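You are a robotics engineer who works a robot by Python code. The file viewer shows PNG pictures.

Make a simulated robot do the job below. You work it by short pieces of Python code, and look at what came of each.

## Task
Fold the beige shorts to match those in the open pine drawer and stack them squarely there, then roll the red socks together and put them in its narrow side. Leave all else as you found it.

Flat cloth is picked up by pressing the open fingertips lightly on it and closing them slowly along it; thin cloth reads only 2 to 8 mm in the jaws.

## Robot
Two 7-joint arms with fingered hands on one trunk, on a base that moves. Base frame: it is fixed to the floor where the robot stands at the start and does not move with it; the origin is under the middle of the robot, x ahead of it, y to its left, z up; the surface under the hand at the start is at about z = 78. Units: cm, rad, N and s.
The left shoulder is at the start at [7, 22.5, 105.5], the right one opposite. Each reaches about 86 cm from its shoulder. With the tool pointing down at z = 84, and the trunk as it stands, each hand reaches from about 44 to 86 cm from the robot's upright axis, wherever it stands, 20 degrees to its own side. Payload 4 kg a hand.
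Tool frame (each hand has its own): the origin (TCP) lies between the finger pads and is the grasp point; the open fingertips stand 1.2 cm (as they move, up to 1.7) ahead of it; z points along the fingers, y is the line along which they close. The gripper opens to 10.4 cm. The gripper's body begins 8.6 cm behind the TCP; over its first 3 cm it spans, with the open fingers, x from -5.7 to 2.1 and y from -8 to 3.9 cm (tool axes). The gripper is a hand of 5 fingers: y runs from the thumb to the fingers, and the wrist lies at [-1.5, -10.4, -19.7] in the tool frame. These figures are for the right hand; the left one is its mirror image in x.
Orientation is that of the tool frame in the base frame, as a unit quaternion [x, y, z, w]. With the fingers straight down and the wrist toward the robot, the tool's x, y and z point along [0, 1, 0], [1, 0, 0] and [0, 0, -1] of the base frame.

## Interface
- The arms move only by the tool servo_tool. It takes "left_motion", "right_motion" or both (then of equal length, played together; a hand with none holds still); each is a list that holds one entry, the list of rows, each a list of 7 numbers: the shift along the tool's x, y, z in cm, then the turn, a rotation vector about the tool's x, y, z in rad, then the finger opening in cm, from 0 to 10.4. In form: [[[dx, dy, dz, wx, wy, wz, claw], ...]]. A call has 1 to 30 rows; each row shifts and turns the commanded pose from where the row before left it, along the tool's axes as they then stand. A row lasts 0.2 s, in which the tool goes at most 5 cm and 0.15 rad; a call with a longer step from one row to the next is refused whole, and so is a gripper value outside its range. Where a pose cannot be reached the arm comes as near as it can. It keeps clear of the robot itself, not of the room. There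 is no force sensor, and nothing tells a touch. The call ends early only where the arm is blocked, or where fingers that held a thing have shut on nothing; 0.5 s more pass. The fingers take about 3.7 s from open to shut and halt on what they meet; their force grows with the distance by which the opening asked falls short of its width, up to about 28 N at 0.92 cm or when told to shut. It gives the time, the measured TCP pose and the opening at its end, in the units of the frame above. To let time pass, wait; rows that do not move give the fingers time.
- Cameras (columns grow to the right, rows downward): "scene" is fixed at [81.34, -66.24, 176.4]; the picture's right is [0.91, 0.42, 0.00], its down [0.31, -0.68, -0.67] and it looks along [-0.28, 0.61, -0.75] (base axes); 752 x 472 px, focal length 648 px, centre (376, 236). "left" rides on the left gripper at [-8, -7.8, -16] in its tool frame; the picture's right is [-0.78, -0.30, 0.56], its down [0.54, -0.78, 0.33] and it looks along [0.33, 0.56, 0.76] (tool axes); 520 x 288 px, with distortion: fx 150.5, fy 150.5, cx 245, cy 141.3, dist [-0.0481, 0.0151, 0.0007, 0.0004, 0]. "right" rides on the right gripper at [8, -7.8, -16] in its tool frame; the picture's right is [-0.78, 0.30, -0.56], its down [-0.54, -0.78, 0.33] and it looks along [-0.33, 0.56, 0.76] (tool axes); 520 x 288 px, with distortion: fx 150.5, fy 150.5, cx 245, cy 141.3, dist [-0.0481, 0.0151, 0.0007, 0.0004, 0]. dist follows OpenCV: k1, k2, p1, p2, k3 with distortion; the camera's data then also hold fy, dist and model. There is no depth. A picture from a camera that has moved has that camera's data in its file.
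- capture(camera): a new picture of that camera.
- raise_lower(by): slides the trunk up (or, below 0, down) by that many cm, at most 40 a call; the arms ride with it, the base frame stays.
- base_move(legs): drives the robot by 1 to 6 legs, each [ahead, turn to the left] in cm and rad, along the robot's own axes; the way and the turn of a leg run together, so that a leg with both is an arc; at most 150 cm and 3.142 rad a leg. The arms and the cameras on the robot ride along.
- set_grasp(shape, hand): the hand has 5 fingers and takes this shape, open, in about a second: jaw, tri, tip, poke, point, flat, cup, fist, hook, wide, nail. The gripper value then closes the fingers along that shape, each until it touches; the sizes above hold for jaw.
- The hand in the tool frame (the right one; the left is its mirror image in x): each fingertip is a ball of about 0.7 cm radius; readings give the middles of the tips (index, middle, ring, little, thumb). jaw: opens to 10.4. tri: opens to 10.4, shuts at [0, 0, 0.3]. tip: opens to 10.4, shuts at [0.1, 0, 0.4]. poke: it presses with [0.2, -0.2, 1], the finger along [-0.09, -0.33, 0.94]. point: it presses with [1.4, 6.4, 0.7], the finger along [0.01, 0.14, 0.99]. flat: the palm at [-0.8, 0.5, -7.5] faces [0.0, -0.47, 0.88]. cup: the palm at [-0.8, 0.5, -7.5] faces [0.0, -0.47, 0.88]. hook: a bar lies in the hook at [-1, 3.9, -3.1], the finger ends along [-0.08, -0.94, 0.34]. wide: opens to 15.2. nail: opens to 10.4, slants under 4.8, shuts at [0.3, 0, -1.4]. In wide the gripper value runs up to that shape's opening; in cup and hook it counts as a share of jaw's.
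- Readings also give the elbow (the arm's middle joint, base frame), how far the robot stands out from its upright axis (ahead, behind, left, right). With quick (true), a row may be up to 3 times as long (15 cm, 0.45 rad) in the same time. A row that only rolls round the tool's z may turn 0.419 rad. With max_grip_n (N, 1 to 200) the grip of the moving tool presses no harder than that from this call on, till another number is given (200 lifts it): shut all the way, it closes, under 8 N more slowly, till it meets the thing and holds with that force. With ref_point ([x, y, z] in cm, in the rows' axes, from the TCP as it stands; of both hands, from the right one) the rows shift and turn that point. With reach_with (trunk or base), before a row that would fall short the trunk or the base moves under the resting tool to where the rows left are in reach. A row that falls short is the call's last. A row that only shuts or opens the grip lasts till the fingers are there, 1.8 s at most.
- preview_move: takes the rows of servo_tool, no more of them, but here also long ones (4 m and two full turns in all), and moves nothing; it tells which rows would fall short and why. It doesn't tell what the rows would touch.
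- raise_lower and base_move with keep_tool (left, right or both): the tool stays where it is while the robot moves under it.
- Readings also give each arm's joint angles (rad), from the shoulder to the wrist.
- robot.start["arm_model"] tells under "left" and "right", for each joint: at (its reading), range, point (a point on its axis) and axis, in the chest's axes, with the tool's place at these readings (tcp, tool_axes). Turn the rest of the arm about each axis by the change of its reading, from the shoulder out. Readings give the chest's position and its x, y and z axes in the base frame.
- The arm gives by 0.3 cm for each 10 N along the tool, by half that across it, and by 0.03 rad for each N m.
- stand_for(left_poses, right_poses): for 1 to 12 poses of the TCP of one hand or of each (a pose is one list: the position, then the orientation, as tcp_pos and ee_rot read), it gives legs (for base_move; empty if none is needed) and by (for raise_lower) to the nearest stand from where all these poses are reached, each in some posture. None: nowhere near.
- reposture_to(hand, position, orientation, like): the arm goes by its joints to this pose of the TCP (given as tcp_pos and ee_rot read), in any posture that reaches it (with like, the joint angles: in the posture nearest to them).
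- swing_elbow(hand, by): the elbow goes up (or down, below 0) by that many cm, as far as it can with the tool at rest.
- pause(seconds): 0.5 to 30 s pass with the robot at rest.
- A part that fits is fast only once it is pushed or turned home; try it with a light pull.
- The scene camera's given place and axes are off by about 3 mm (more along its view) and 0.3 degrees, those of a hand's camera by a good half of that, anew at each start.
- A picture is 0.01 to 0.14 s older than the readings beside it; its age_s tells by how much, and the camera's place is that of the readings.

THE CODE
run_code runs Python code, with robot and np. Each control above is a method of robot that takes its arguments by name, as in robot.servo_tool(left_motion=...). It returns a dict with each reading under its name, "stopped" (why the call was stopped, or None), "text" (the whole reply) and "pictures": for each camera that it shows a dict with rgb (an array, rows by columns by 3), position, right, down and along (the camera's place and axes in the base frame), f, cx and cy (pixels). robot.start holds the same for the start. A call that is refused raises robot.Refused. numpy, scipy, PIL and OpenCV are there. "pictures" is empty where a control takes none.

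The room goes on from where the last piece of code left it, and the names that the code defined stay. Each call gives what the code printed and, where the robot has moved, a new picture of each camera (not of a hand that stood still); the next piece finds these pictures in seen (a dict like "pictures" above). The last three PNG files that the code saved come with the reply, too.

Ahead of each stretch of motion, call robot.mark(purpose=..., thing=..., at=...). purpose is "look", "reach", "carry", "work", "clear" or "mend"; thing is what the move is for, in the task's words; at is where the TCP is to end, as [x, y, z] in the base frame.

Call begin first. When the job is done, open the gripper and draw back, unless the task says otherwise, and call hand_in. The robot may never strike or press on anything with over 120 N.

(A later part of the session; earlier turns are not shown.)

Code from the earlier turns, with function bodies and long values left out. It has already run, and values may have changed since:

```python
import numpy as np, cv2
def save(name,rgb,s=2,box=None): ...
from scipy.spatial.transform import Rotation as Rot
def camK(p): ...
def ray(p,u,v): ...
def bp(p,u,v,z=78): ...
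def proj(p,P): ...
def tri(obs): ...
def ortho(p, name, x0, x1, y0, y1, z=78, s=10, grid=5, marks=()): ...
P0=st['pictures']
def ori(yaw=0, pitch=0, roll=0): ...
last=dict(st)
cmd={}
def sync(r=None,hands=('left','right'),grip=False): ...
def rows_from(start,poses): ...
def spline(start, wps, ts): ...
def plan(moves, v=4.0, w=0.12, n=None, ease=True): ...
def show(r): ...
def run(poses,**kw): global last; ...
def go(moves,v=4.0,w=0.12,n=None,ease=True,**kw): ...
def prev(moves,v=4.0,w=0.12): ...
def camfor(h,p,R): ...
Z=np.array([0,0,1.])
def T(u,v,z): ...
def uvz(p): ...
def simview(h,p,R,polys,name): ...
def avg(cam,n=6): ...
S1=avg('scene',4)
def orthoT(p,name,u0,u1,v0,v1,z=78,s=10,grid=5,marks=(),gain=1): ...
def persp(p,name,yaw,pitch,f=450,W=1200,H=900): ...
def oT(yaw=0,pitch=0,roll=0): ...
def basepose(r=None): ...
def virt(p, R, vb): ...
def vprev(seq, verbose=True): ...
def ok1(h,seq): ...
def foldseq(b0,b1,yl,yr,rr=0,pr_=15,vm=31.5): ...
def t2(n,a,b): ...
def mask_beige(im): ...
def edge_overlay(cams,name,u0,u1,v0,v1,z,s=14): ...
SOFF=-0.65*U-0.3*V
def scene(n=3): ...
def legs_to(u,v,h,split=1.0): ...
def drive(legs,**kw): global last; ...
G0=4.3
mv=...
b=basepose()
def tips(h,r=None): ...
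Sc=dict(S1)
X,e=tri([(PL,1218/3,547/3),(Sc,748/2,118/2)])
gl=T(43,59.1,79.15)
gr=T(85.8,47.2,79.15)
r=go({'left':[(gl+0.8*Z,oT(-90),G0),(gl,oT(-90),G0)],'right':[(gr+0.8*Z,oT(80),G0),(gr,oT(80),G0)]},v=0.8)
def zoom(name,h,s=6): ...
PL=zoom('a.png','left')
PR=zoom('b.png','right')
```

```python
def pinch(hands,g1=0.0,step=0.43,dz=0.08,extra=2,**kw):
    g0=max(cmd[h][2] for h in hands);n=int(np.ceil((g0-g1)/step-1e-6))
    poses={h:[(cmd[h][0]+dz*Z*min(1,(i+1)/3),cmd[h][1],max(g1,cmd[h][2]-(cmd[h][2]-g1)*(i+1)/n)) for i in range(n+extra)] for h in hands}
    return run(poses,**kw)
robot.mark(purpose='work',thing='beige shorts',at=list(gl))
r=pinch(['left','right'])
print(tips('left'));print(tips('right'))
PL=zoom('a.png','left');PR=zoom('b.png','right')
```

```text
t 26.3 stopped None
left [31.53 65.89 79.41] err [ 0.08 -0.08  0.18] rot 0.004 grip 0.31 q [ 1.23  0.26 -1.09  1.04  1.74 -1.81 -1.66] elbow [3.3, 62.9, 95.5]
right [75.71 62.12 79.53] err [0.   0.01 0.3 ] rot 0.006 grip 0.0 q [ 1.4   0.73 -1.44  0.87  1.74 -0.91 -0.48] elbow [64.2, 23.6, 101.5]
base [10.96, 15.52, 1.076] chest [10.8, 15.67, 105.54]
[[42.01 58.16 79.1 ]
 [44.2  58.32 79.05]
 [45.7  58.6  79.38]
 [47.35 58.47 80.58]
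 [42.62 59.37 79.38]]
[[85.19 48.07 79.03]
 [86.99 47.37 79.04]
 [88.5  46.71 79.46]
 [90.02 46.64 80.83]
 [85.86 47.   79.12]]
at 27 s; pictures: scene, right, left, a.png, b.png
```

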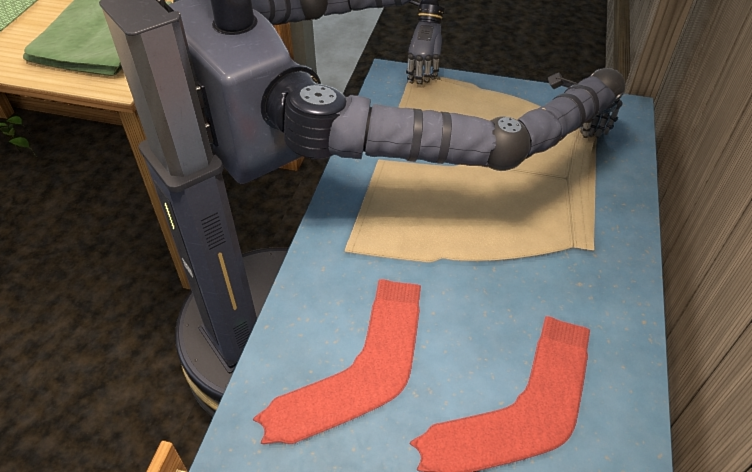

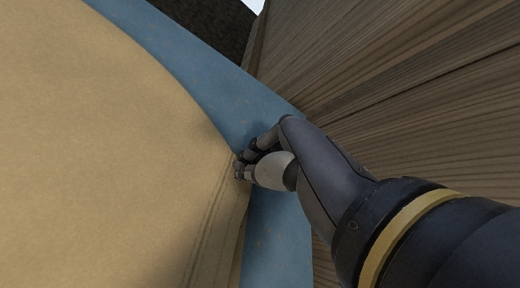

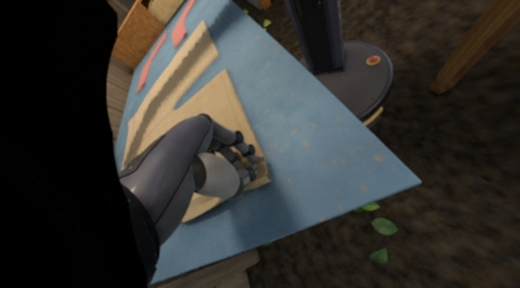

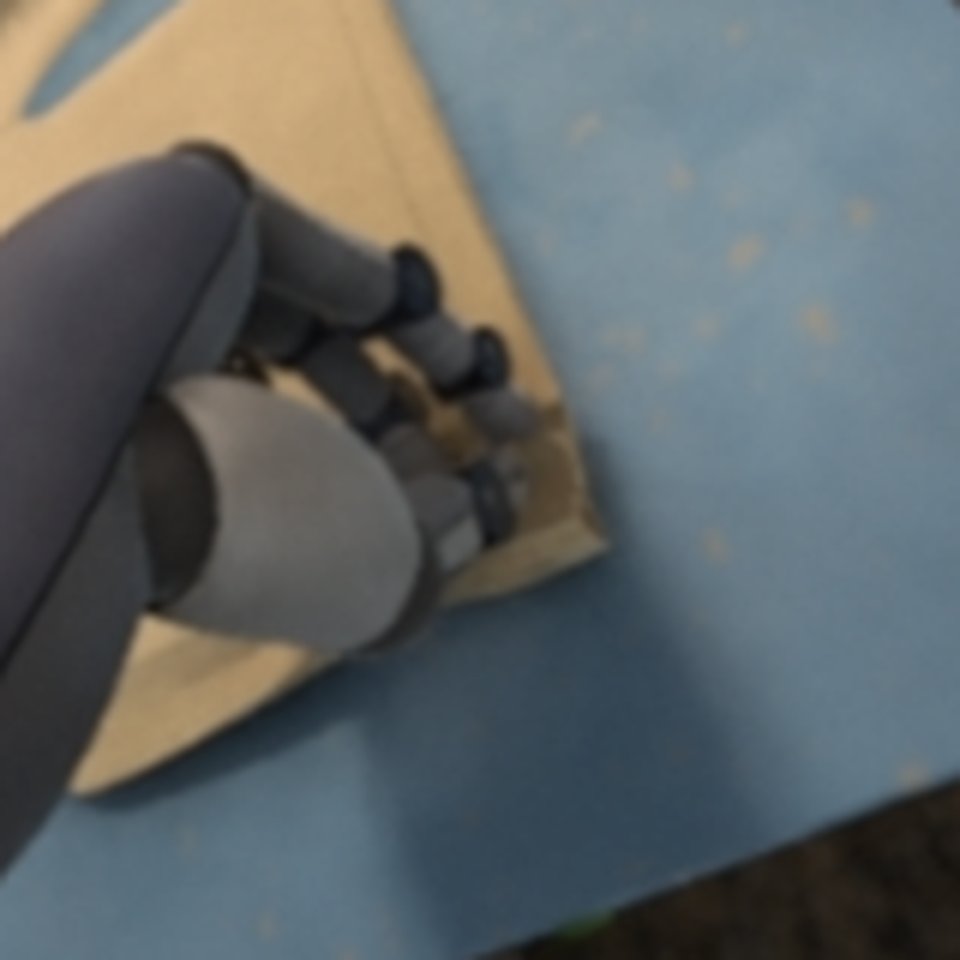

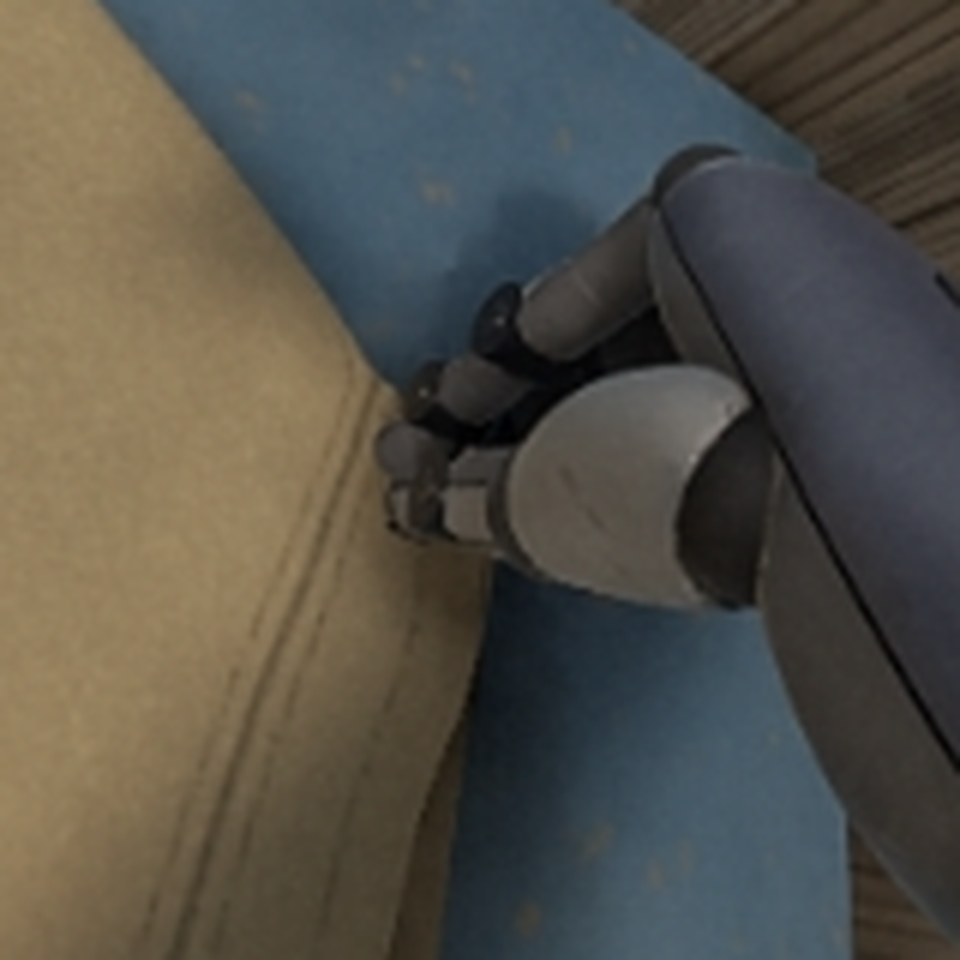

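```python
orthoT(PR,'b.png',70,95,30,60,78.4,30,1,marks=tips('right'))
S=scene();save('a.png',S['rgb'],6,(520,50,660,190))
save('c.png',S['rgb'],8,(380,30,480,130))
```

```text
at 27 s; pictures: b.png, a.png, c.png
```

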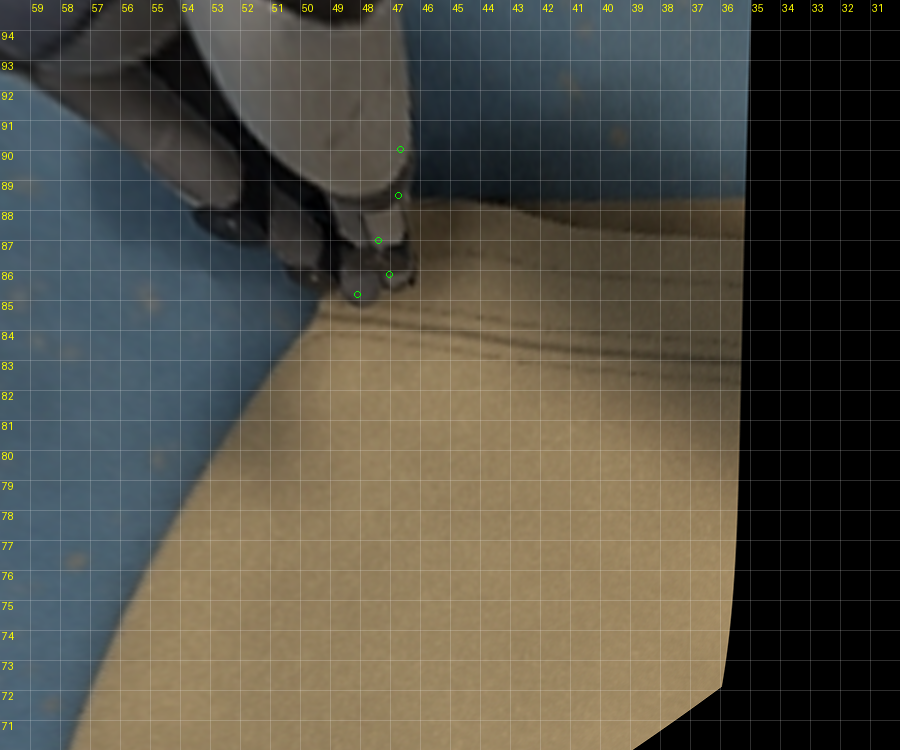

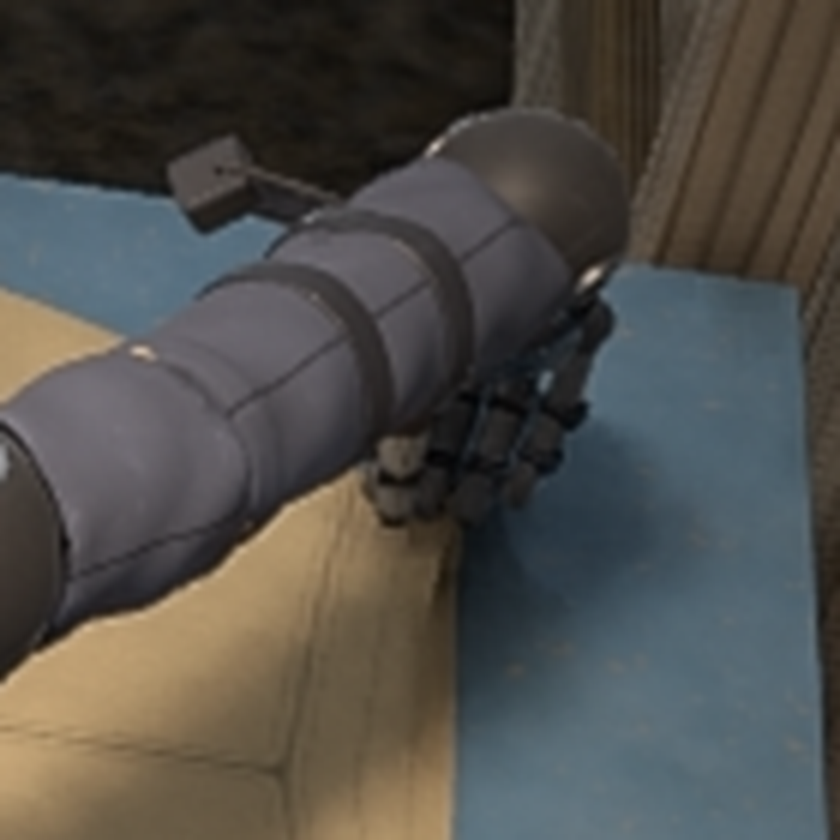

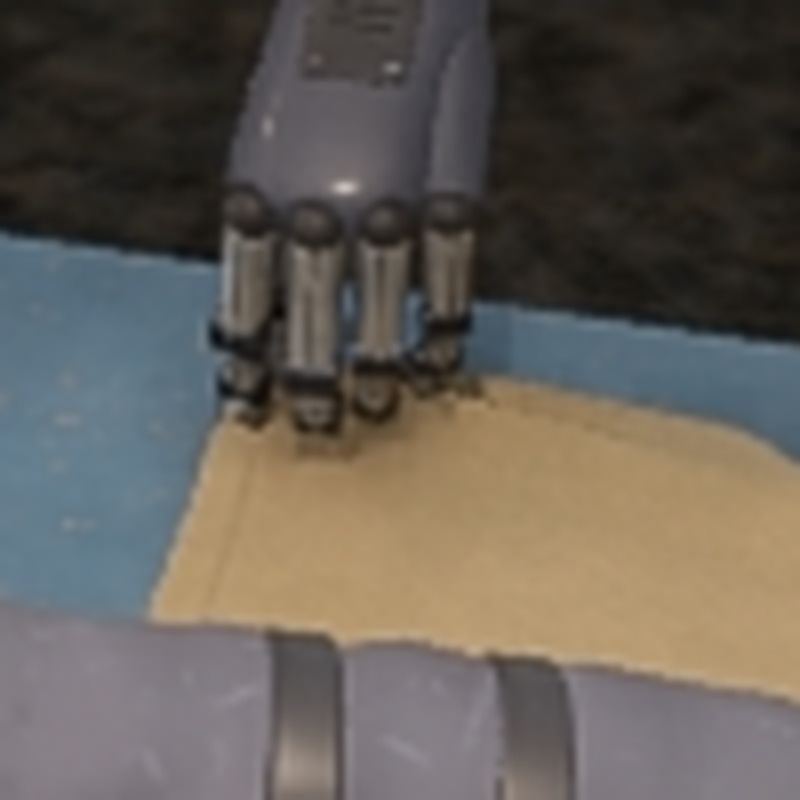

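```python
robot.mark(purpose='mend',thing='beige shorts',at=list(T(84.3,43.8,81)))
p=cmd['right'][0]
poses,rows=plan({'right':[(p+1.6*Z,oT(80),1.2),(T(84.3,43.8,81.2),oT(85,1.5),9.0)]},n=14,ease=False)
r=run(poses)
print(tips('right'))
PR=avg('right',3);orthoT(PR,'b.png',70,95,30,60,78.4,30,1,marks=tips('right'))
```

```text
t 29.9 stopped None
left [31.45 65.98 79.39] err [-0.    0.01  0.16] rot 0.003 grip 0.0 q [ 1.23  0.26 -1.09  1.04  1.74 -1.82 -1.66] elbow [3.3, 62.9, 95.5]
right [74.87 58.42 81.3 ] err [ 0.01 -0.07  0.1 ] rot 0.005 grip 9.02 q [ 1.41  0.89 -1.44  1.08  1.79 -0.93 -0.52] elbow [65.9, 18.9, 102.2]
base [10.96, 15.52, 1.076] chest [10.8, 15.71, 105.44]
[[84.18 48.87 81.04]
 [85.82 48.83 80.99]
 [87.6  48.77 81.39]
 [89.08 48.46 83.11]
 [83.83 38.48 80.93]]
at 30 s; pictures: scene, right, b.png
```

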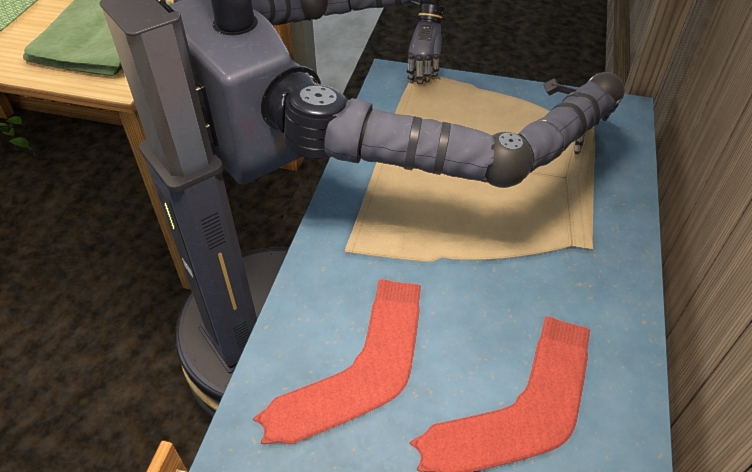

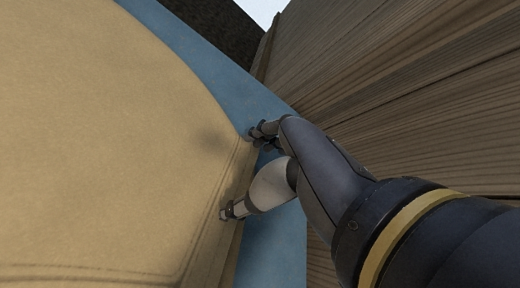

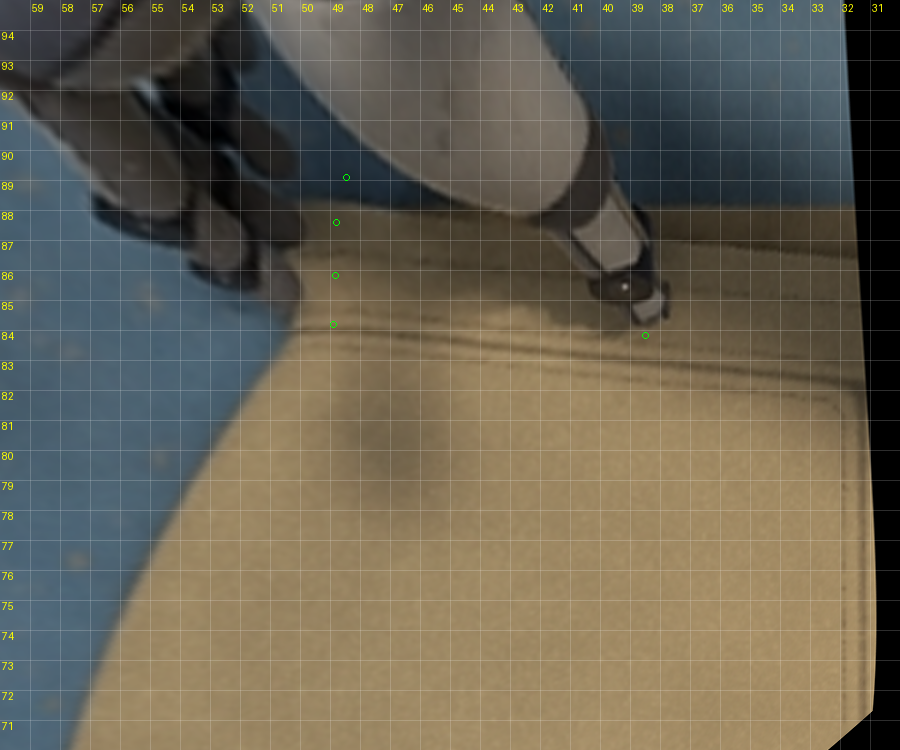

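```python
print(tips('left'))
PL=zoom('a.png','left')
orthoT(PL,'b.png',32,60,44,70,78.3,30,1,marks=tips('left'))
S=scene();save('c.png',S['rgb'],8,(380,30,480,130))
```

```text
[[41.93 58.37 78.94]
 [44.22 58.42 79.17]
 [45.7  58.9  79.36]
 [47.26 58.78 80.56]
 [43.03 58.96 79.51]]
at 30 s; pictures: a.png, b.png, c.png
```

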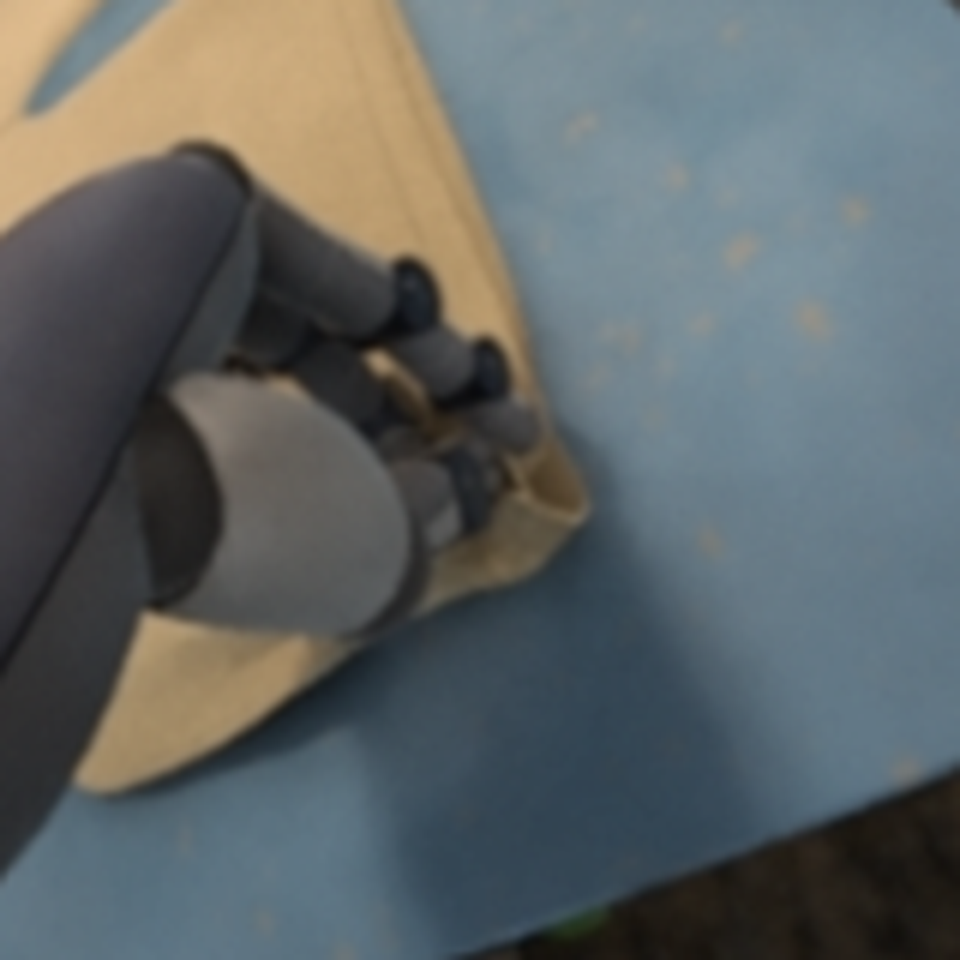

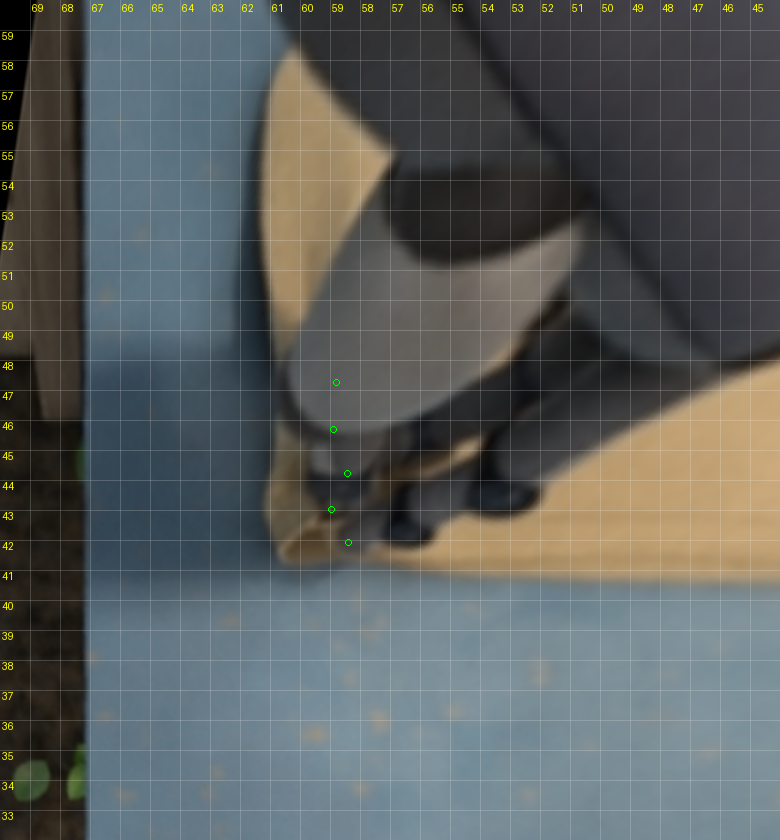

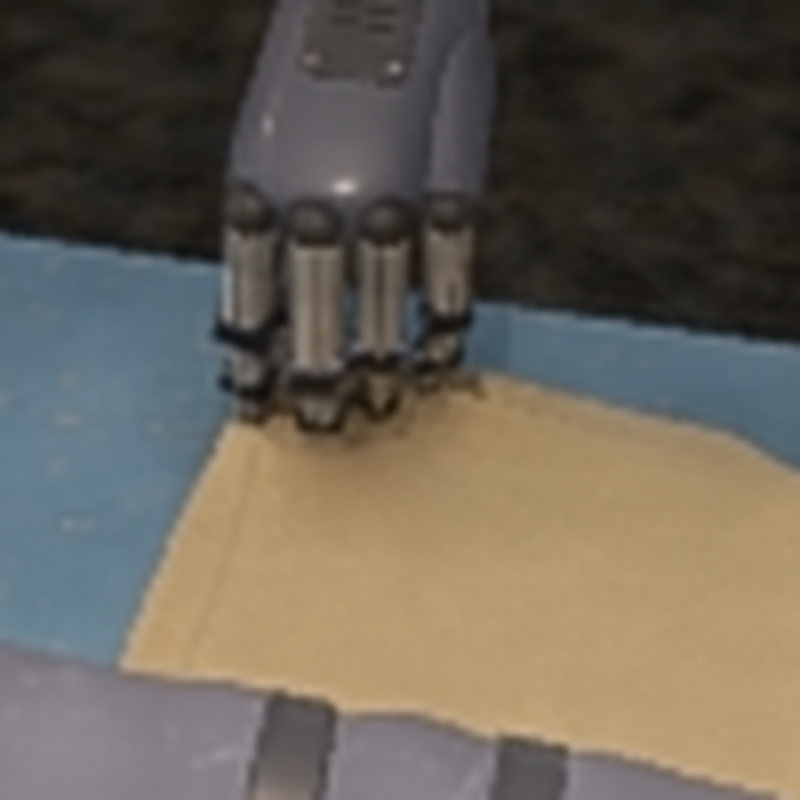

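```python
gr=T(84.0,44.2,79.25)
robot.mark(purpose='mend',thing='beige shorts',at=list(gr))
Rr=oT(85,1.5)
poses={'right':[(gr+1.0*Z,Rr,9.0),(gr+0.4*Z,Rr,9.0),(gr,Rr,9.0),(gr,Rr,9.0)]+[(gr,Rr,max(0,9.0-0.41*(i+1))) for i in range(23)]}
r=run(poses)
print(tips('right'));print(tips('left'))
PR=zoom('b.png','right');S=scene();save('a.png',S['rgb'],6,(520,50,660,190))
```

```text
t 39.1 stopped None
left [31.44 65.95 79.43] err [-0.01 -0.02  0.2 ] rot 0.003 grip 0.0 q [ 1.23  0.26 -1.09  1.05  1.74 -1.81 -1.66] elbow [3.3, 62.9, 95.5]
right [74.51 58.8  79.45] err [ 0.02 -0.03  0.2 ] rot 0.004 grip 0.84 q [ 1.38  0.87 -1.43  1.07  1.78 -0.89 -0.53] elbow [65.7, 19.2, 101.3]
base [10.96, 15.52, 1.076] chest [10.78, 15.68, 105.44]
[[83.13 45.48 79.12]
 [85.24 45.37 79.16]
 [86.75 44.67 79.35]
 [88.21 44.76 80.58]
 [83.78 43.85 79.46]]
[[41.91 58.34 78.98]
 [44.2  58.39 79.21]
 [45.67 58.94 79.5 ]
 [47.24 58.76 80.6 ]
 [43.01 58.93 79.55]]
at 39 s; pictures: scene, right, b.png, a.png
```

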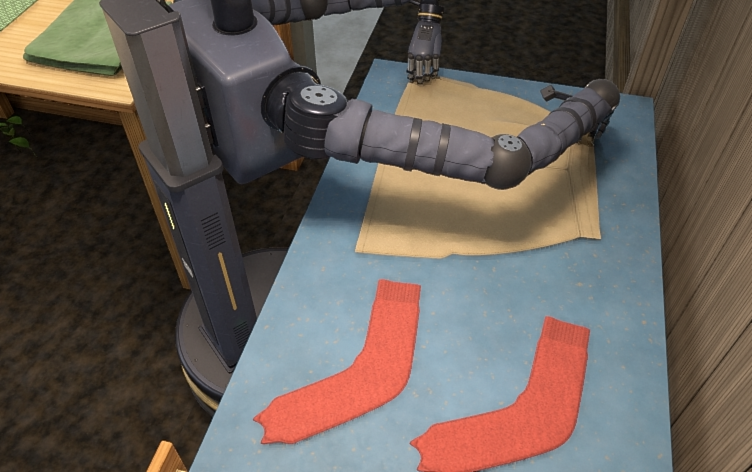

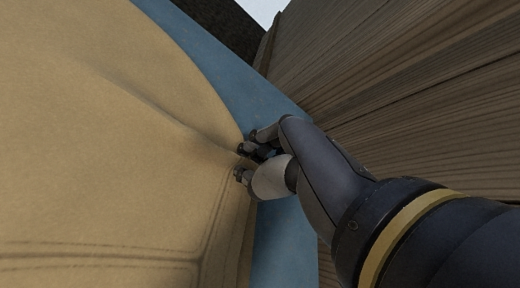

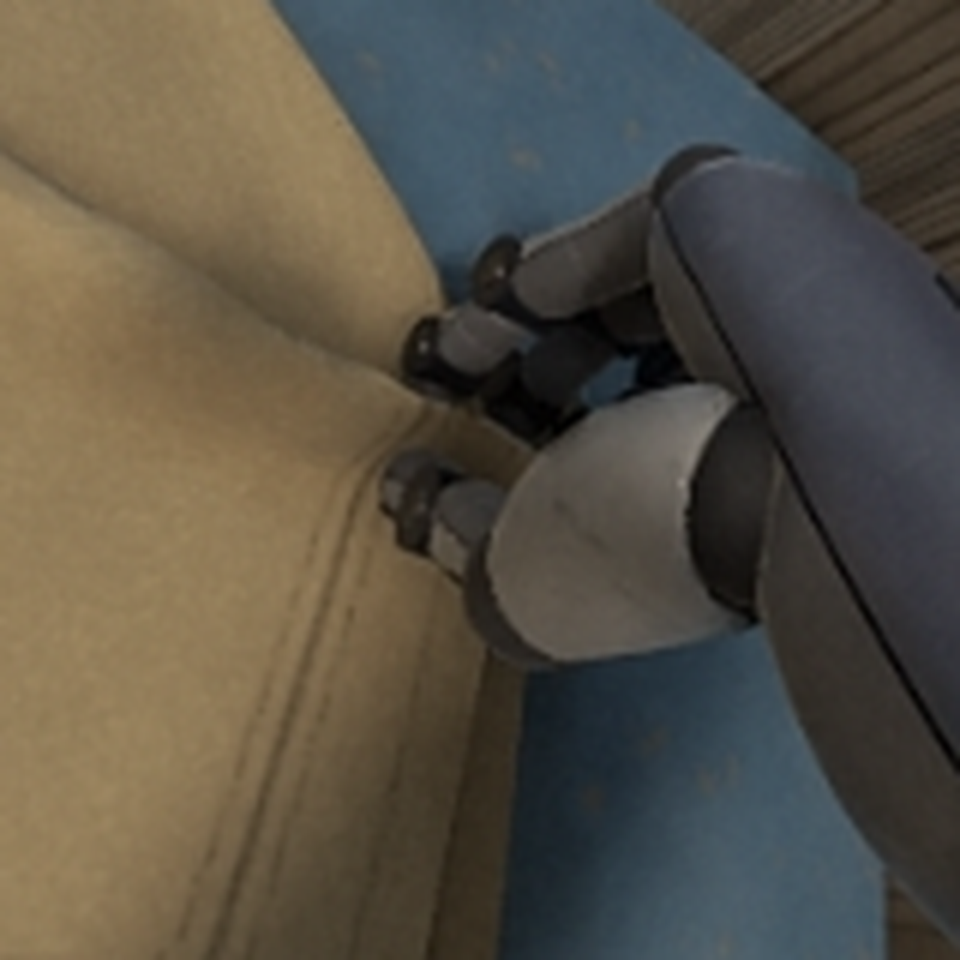

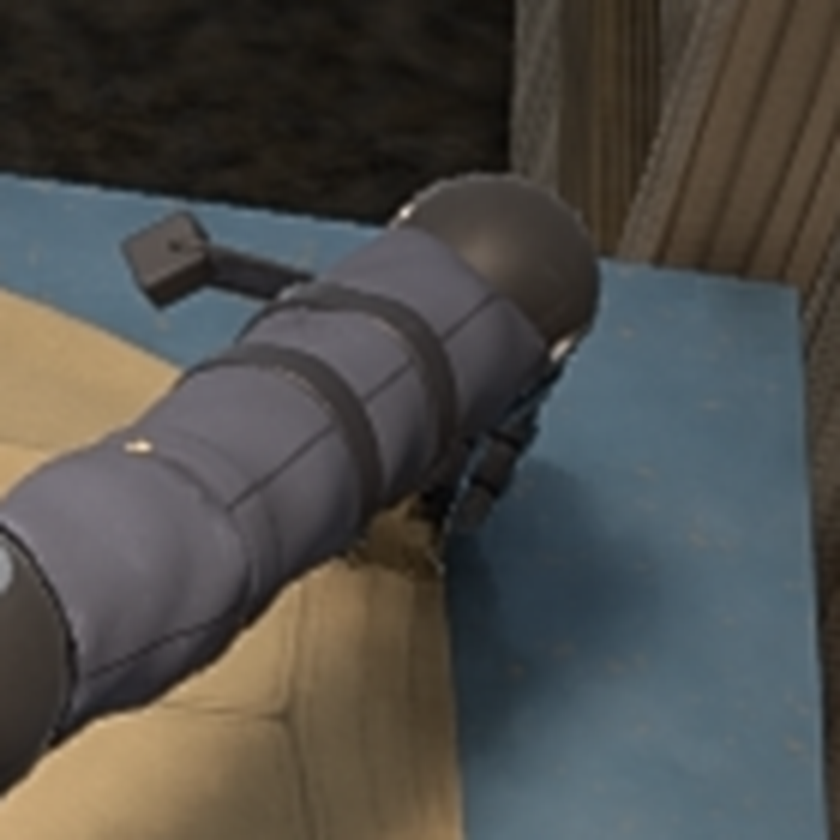

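```python
orthoT(S,'o1.png',28,100,-10,70,78.3,12)
robot.mark(purpose='work',thing='beige shorts',at=list(T(43,56,87)))
r=go({'left':[(T(43,58.8,82),oT(-90),0),(T(43,56.5,87),oT(-90),0)],'right':[(T(84,44.2,82),oT(85,1.5),0),(T(84,43.5,85.5),oT(85,5),0)]},v=1.5)
print(tips('left'));print(tips('right'))
PL=zoom('a.png','left');PR=zoom('b.png','right')
```

```text
t 41.0 stopped None
left [31.97 63.42 86.99] err [ 0.04  0.   -0.01] rot 0.003 grip 0.0 q [ 1.34  0.28 -1.11  1.18  1.87 -1.84 -1.48] elbow [3.0, 63.9, 99.1]
right [74.61 58.13 85.5 ] err [-0.01 -0.01  0.  ] rot 0.001 grip 0.6 q [ 1.47  0.94 -1.44  1.16  1.82 -0.93 -0.49] elbow [66.4, 17.1, 103.6]
base [10.96, 15.52, 1.076] chest [10.84, 15.75, 105.47]
[[42.02 55.62 86.55]
 [44.23 55.85 86.66]
 [45.73 56.35 87.06]
 [47.3  56.17 88.16]
 [43.07 56.34 87.11]]
[[83.88 44.96 85.02]
 [85.17 44.17 85.48]
 [86.67 43.84 85.56]
 [88.21 43.66 86.75]
 [83.7  43.38 85.61]]
at 41 s; pictures: scene, right, left, o1.png, a.png, b.png
```

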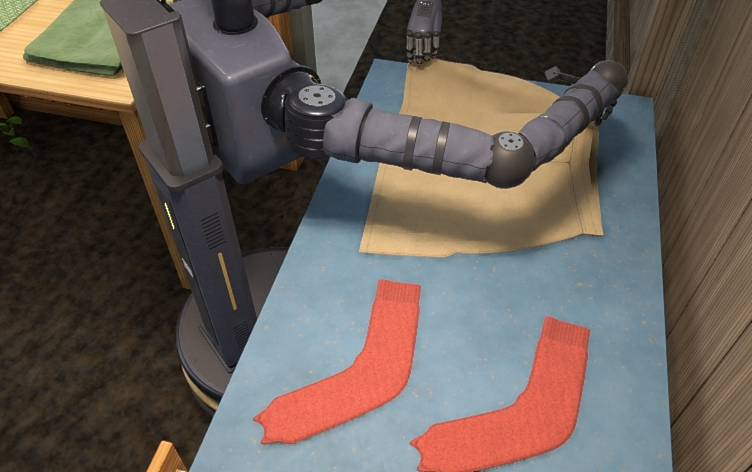

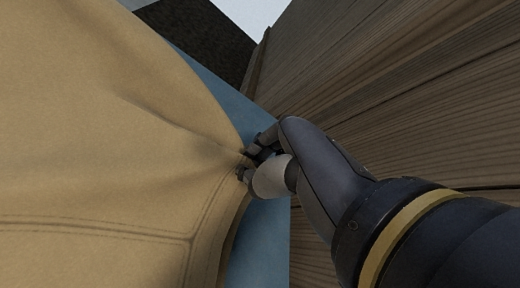

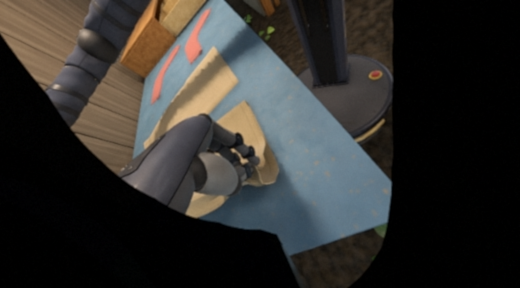

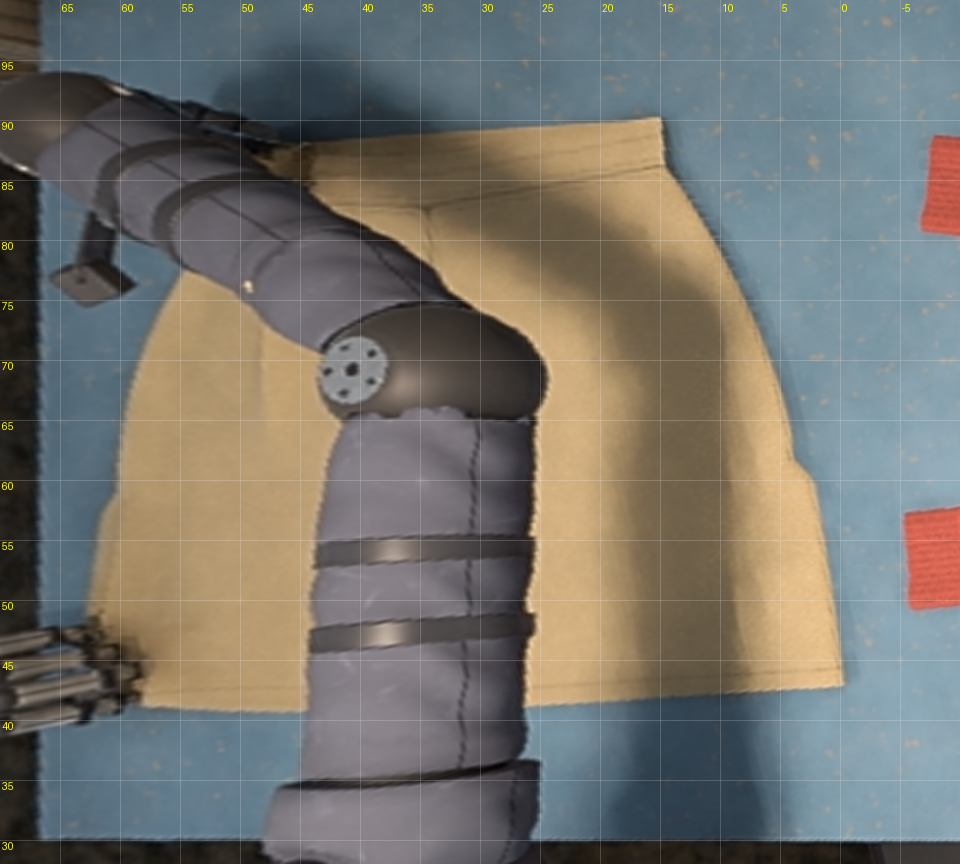

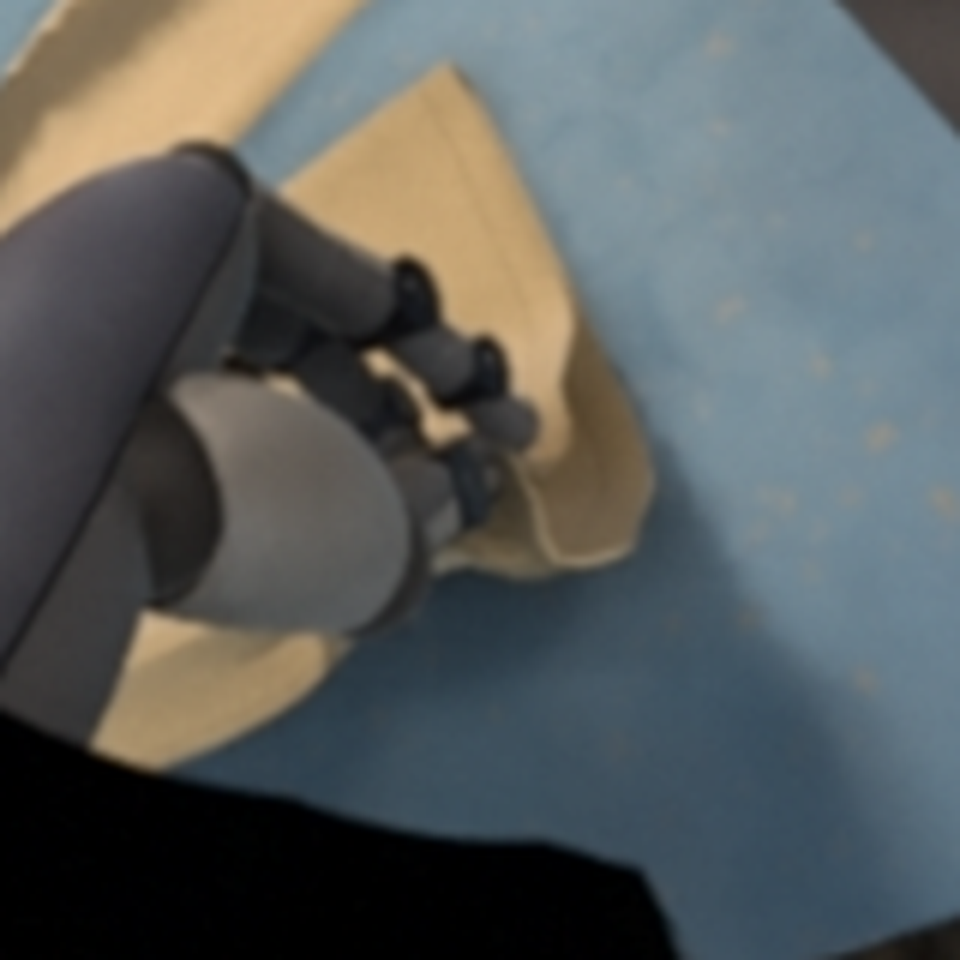

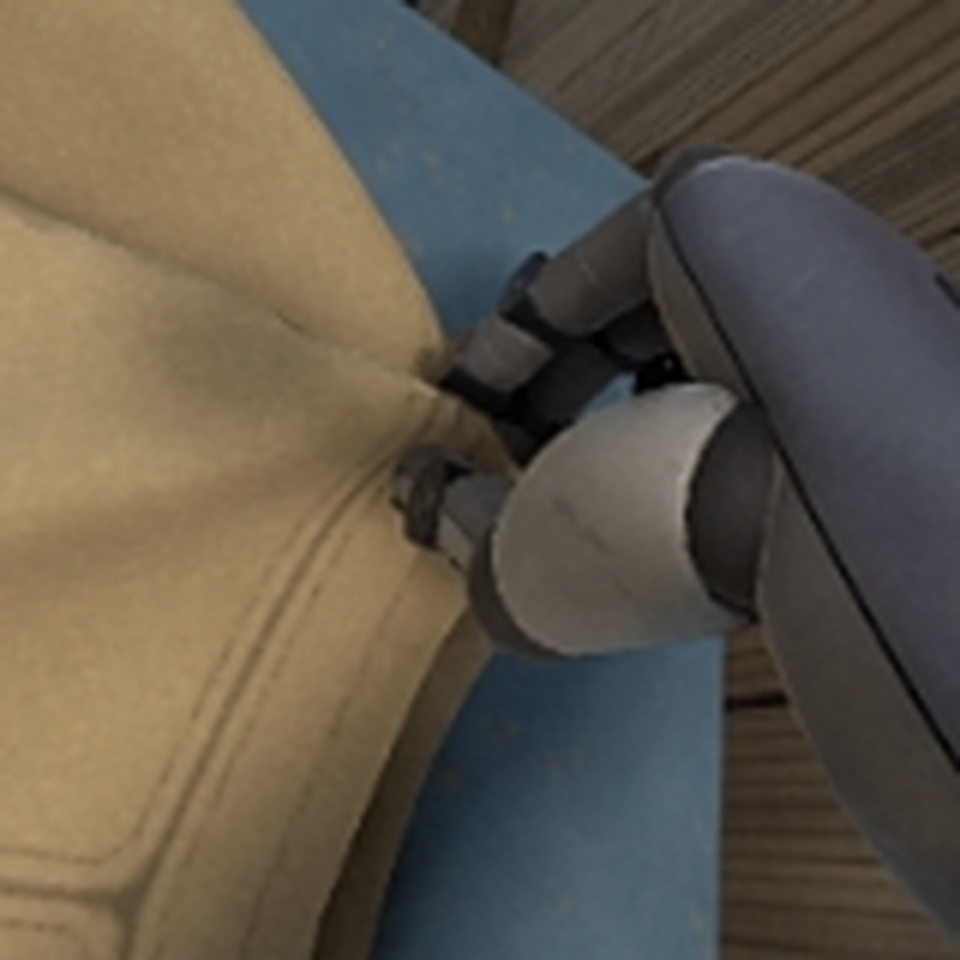

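```python
S=scene()
orthoT(S,'o1.png',28,100,-10,70,78.3,12)
H=uvz(bp(S,359.3,252.3,78.3));W=uvz(bp(S,603.5,235,78.6));print(H,W)
e=(W-H)[:2];ang=np.degrees(np.arctan2(e[1],e[0]))-np.degrees(np.arctan2(11.7,48.2));print(ang,np.linalg.norm(e))
def frame(H,ang):
    a=np.radians(ang);e1=np.array([np.cos(a),np.sin(a)]);e2=np.array([-np.sin(a),np.cos(a)]);C0=H[:2]+31.6*e2
    return lambda s,t,z:T(*(C0+s*e1+t*e2),z)
F=frame(H,ang)
print('now left',uvz(cmd['left'][0]),uvz(F(2.1,25,79)),'right',uvz(cmd['right'][0]),uvz(F(44,9,79)))
up={'left':[(F(2.3,17,96),oT(-88),0),(F(2.3,8,101.5),oT(-87),0),(F(2.3,-1,102.5),oT(-86),0)],
    'right':[(F(43.8,5.5,88),oT(85,10),0),(F(43.8,2.5,89.3),oT(85,15),0),(F(43.8,-0.5,89.5),oT(85,18),0)]}
dn={'left':[(F(2.3,-13,98),oT(-86),0),(F(2.3,-21,90),oT(-86,-5),0),(F(2.3,-25,82),oT(-86,-10),0),(F(2.3,-34,81),oT(-86,-10),0)],
    'right':[(F(43.8,-5,88),oT(88,22),0),(F(43.8,-8,85),oT(90,27),0),(F(43.8,-10,82),oT(90,30),0),(F(43.8,-22,81.5),oT(90,30),0)]}
b=basepose()
for hd in(25,18,12):
    b1=(b[0],b[1],hd)
    print(hd);vprev([(b,{h:up[h][i][:2] for h in up}) for i in range(3)]+[(b1,{h:up[h][2][:2] for h in up})]+[(b1,{h:dn[h][i][:2] for h in dn}) for i in range(4)])
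```

```text
[43.87 -0.33 78.3 ] [90.74 15.8  78.6 ]
5.351817988667936 49.56549432715798
now left [43.  56.5 87. ] [40.69 56.21 79.  ] right [84.  43.5 85.5] [83.9  44.19 79.  ]
25
left hand would fall short: row 8 (row 8: the arm would meet the robot's body; short by 1.5 cm and 0.0 rad; no clear posture reaches the last pose from here; it does with the tool turned by [-0.017, -0.262, -0.035] rad about the base axes; with reach_with the robot looks for a place from which the rows are in reach)
18
every row is in reach
12
right hand would fall short: row 4, 5 (row 4: the arm is stretched; short by 1.1 cm and 0.017 rad; another posture of the arm reaches the last pose; with reach_with the robot looks for a place from which the rows are in reach)
at 41 s; pictures: scene, o1.png
```

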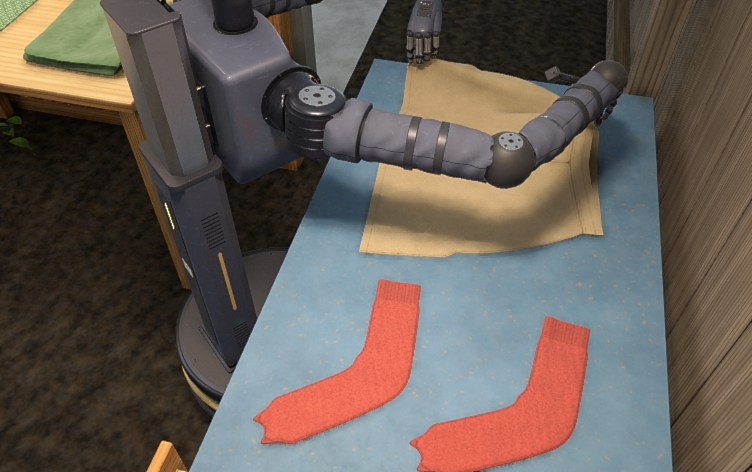

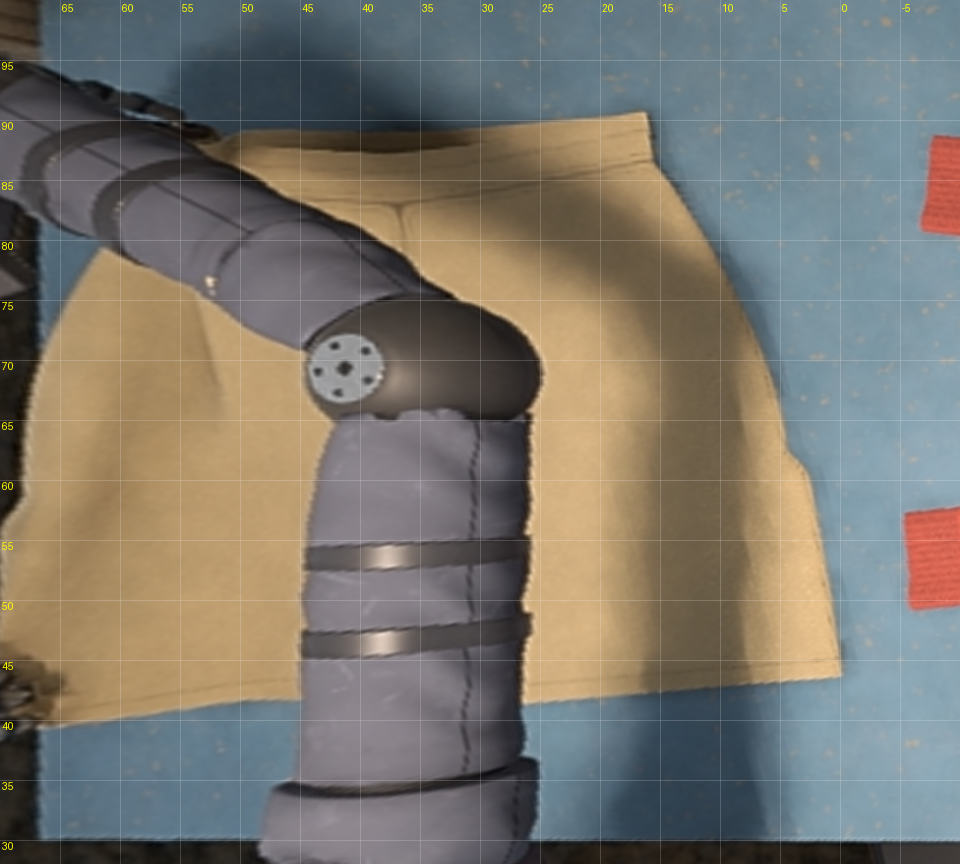

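```python
robot.mark(purpose='work',thing='beige shorts',at=list(up['left'][-1][0]))
r=go(up,v=2.2)
S=scene();save('a.png',S['rgb'],3,(300,0,700,300))
print(tips('left'));print(tips('right'))
```

```text
t 45.2 stopped None
left [ 37.01  37.77 102.51] err [-0.01  0.01  0.01] rot 0.001 grip 0.0 q [ 1.67  0.04 -1.16  1.61  2.13 -1.5  -0.7 ] elbow [10.6, 61.2, 109.6]
right [76.81 49.63 89.46] err [ 0.01  0.02 -0.04] rot 0.005 grip 0.6 q [ 1.34  1.29 -1.29  1.41  2.06 -0.8  -0.7 ] elbow [66.5, 5.8, 103.5]
base [10.96, 15.52, 1.076] chest [10.83, 15.74, 105.46]
[[ 42.34  29.41 102.07]
 [ 44.53  29.67 102.11]
 [ 45.99  30.4  102.57]
 [ 47.57  30.33 103.67]
 [ 43.34  30.21 102.63]]
[[84.49 36.27 89.33]
 [85.77 35.4  89.62]
 [87.28 35.06 89.66]
 [88.79 34.62 90.81]
 [84.4  34.78 89.59]]
at 45 s; pictures: scene, right, left, a.png
```

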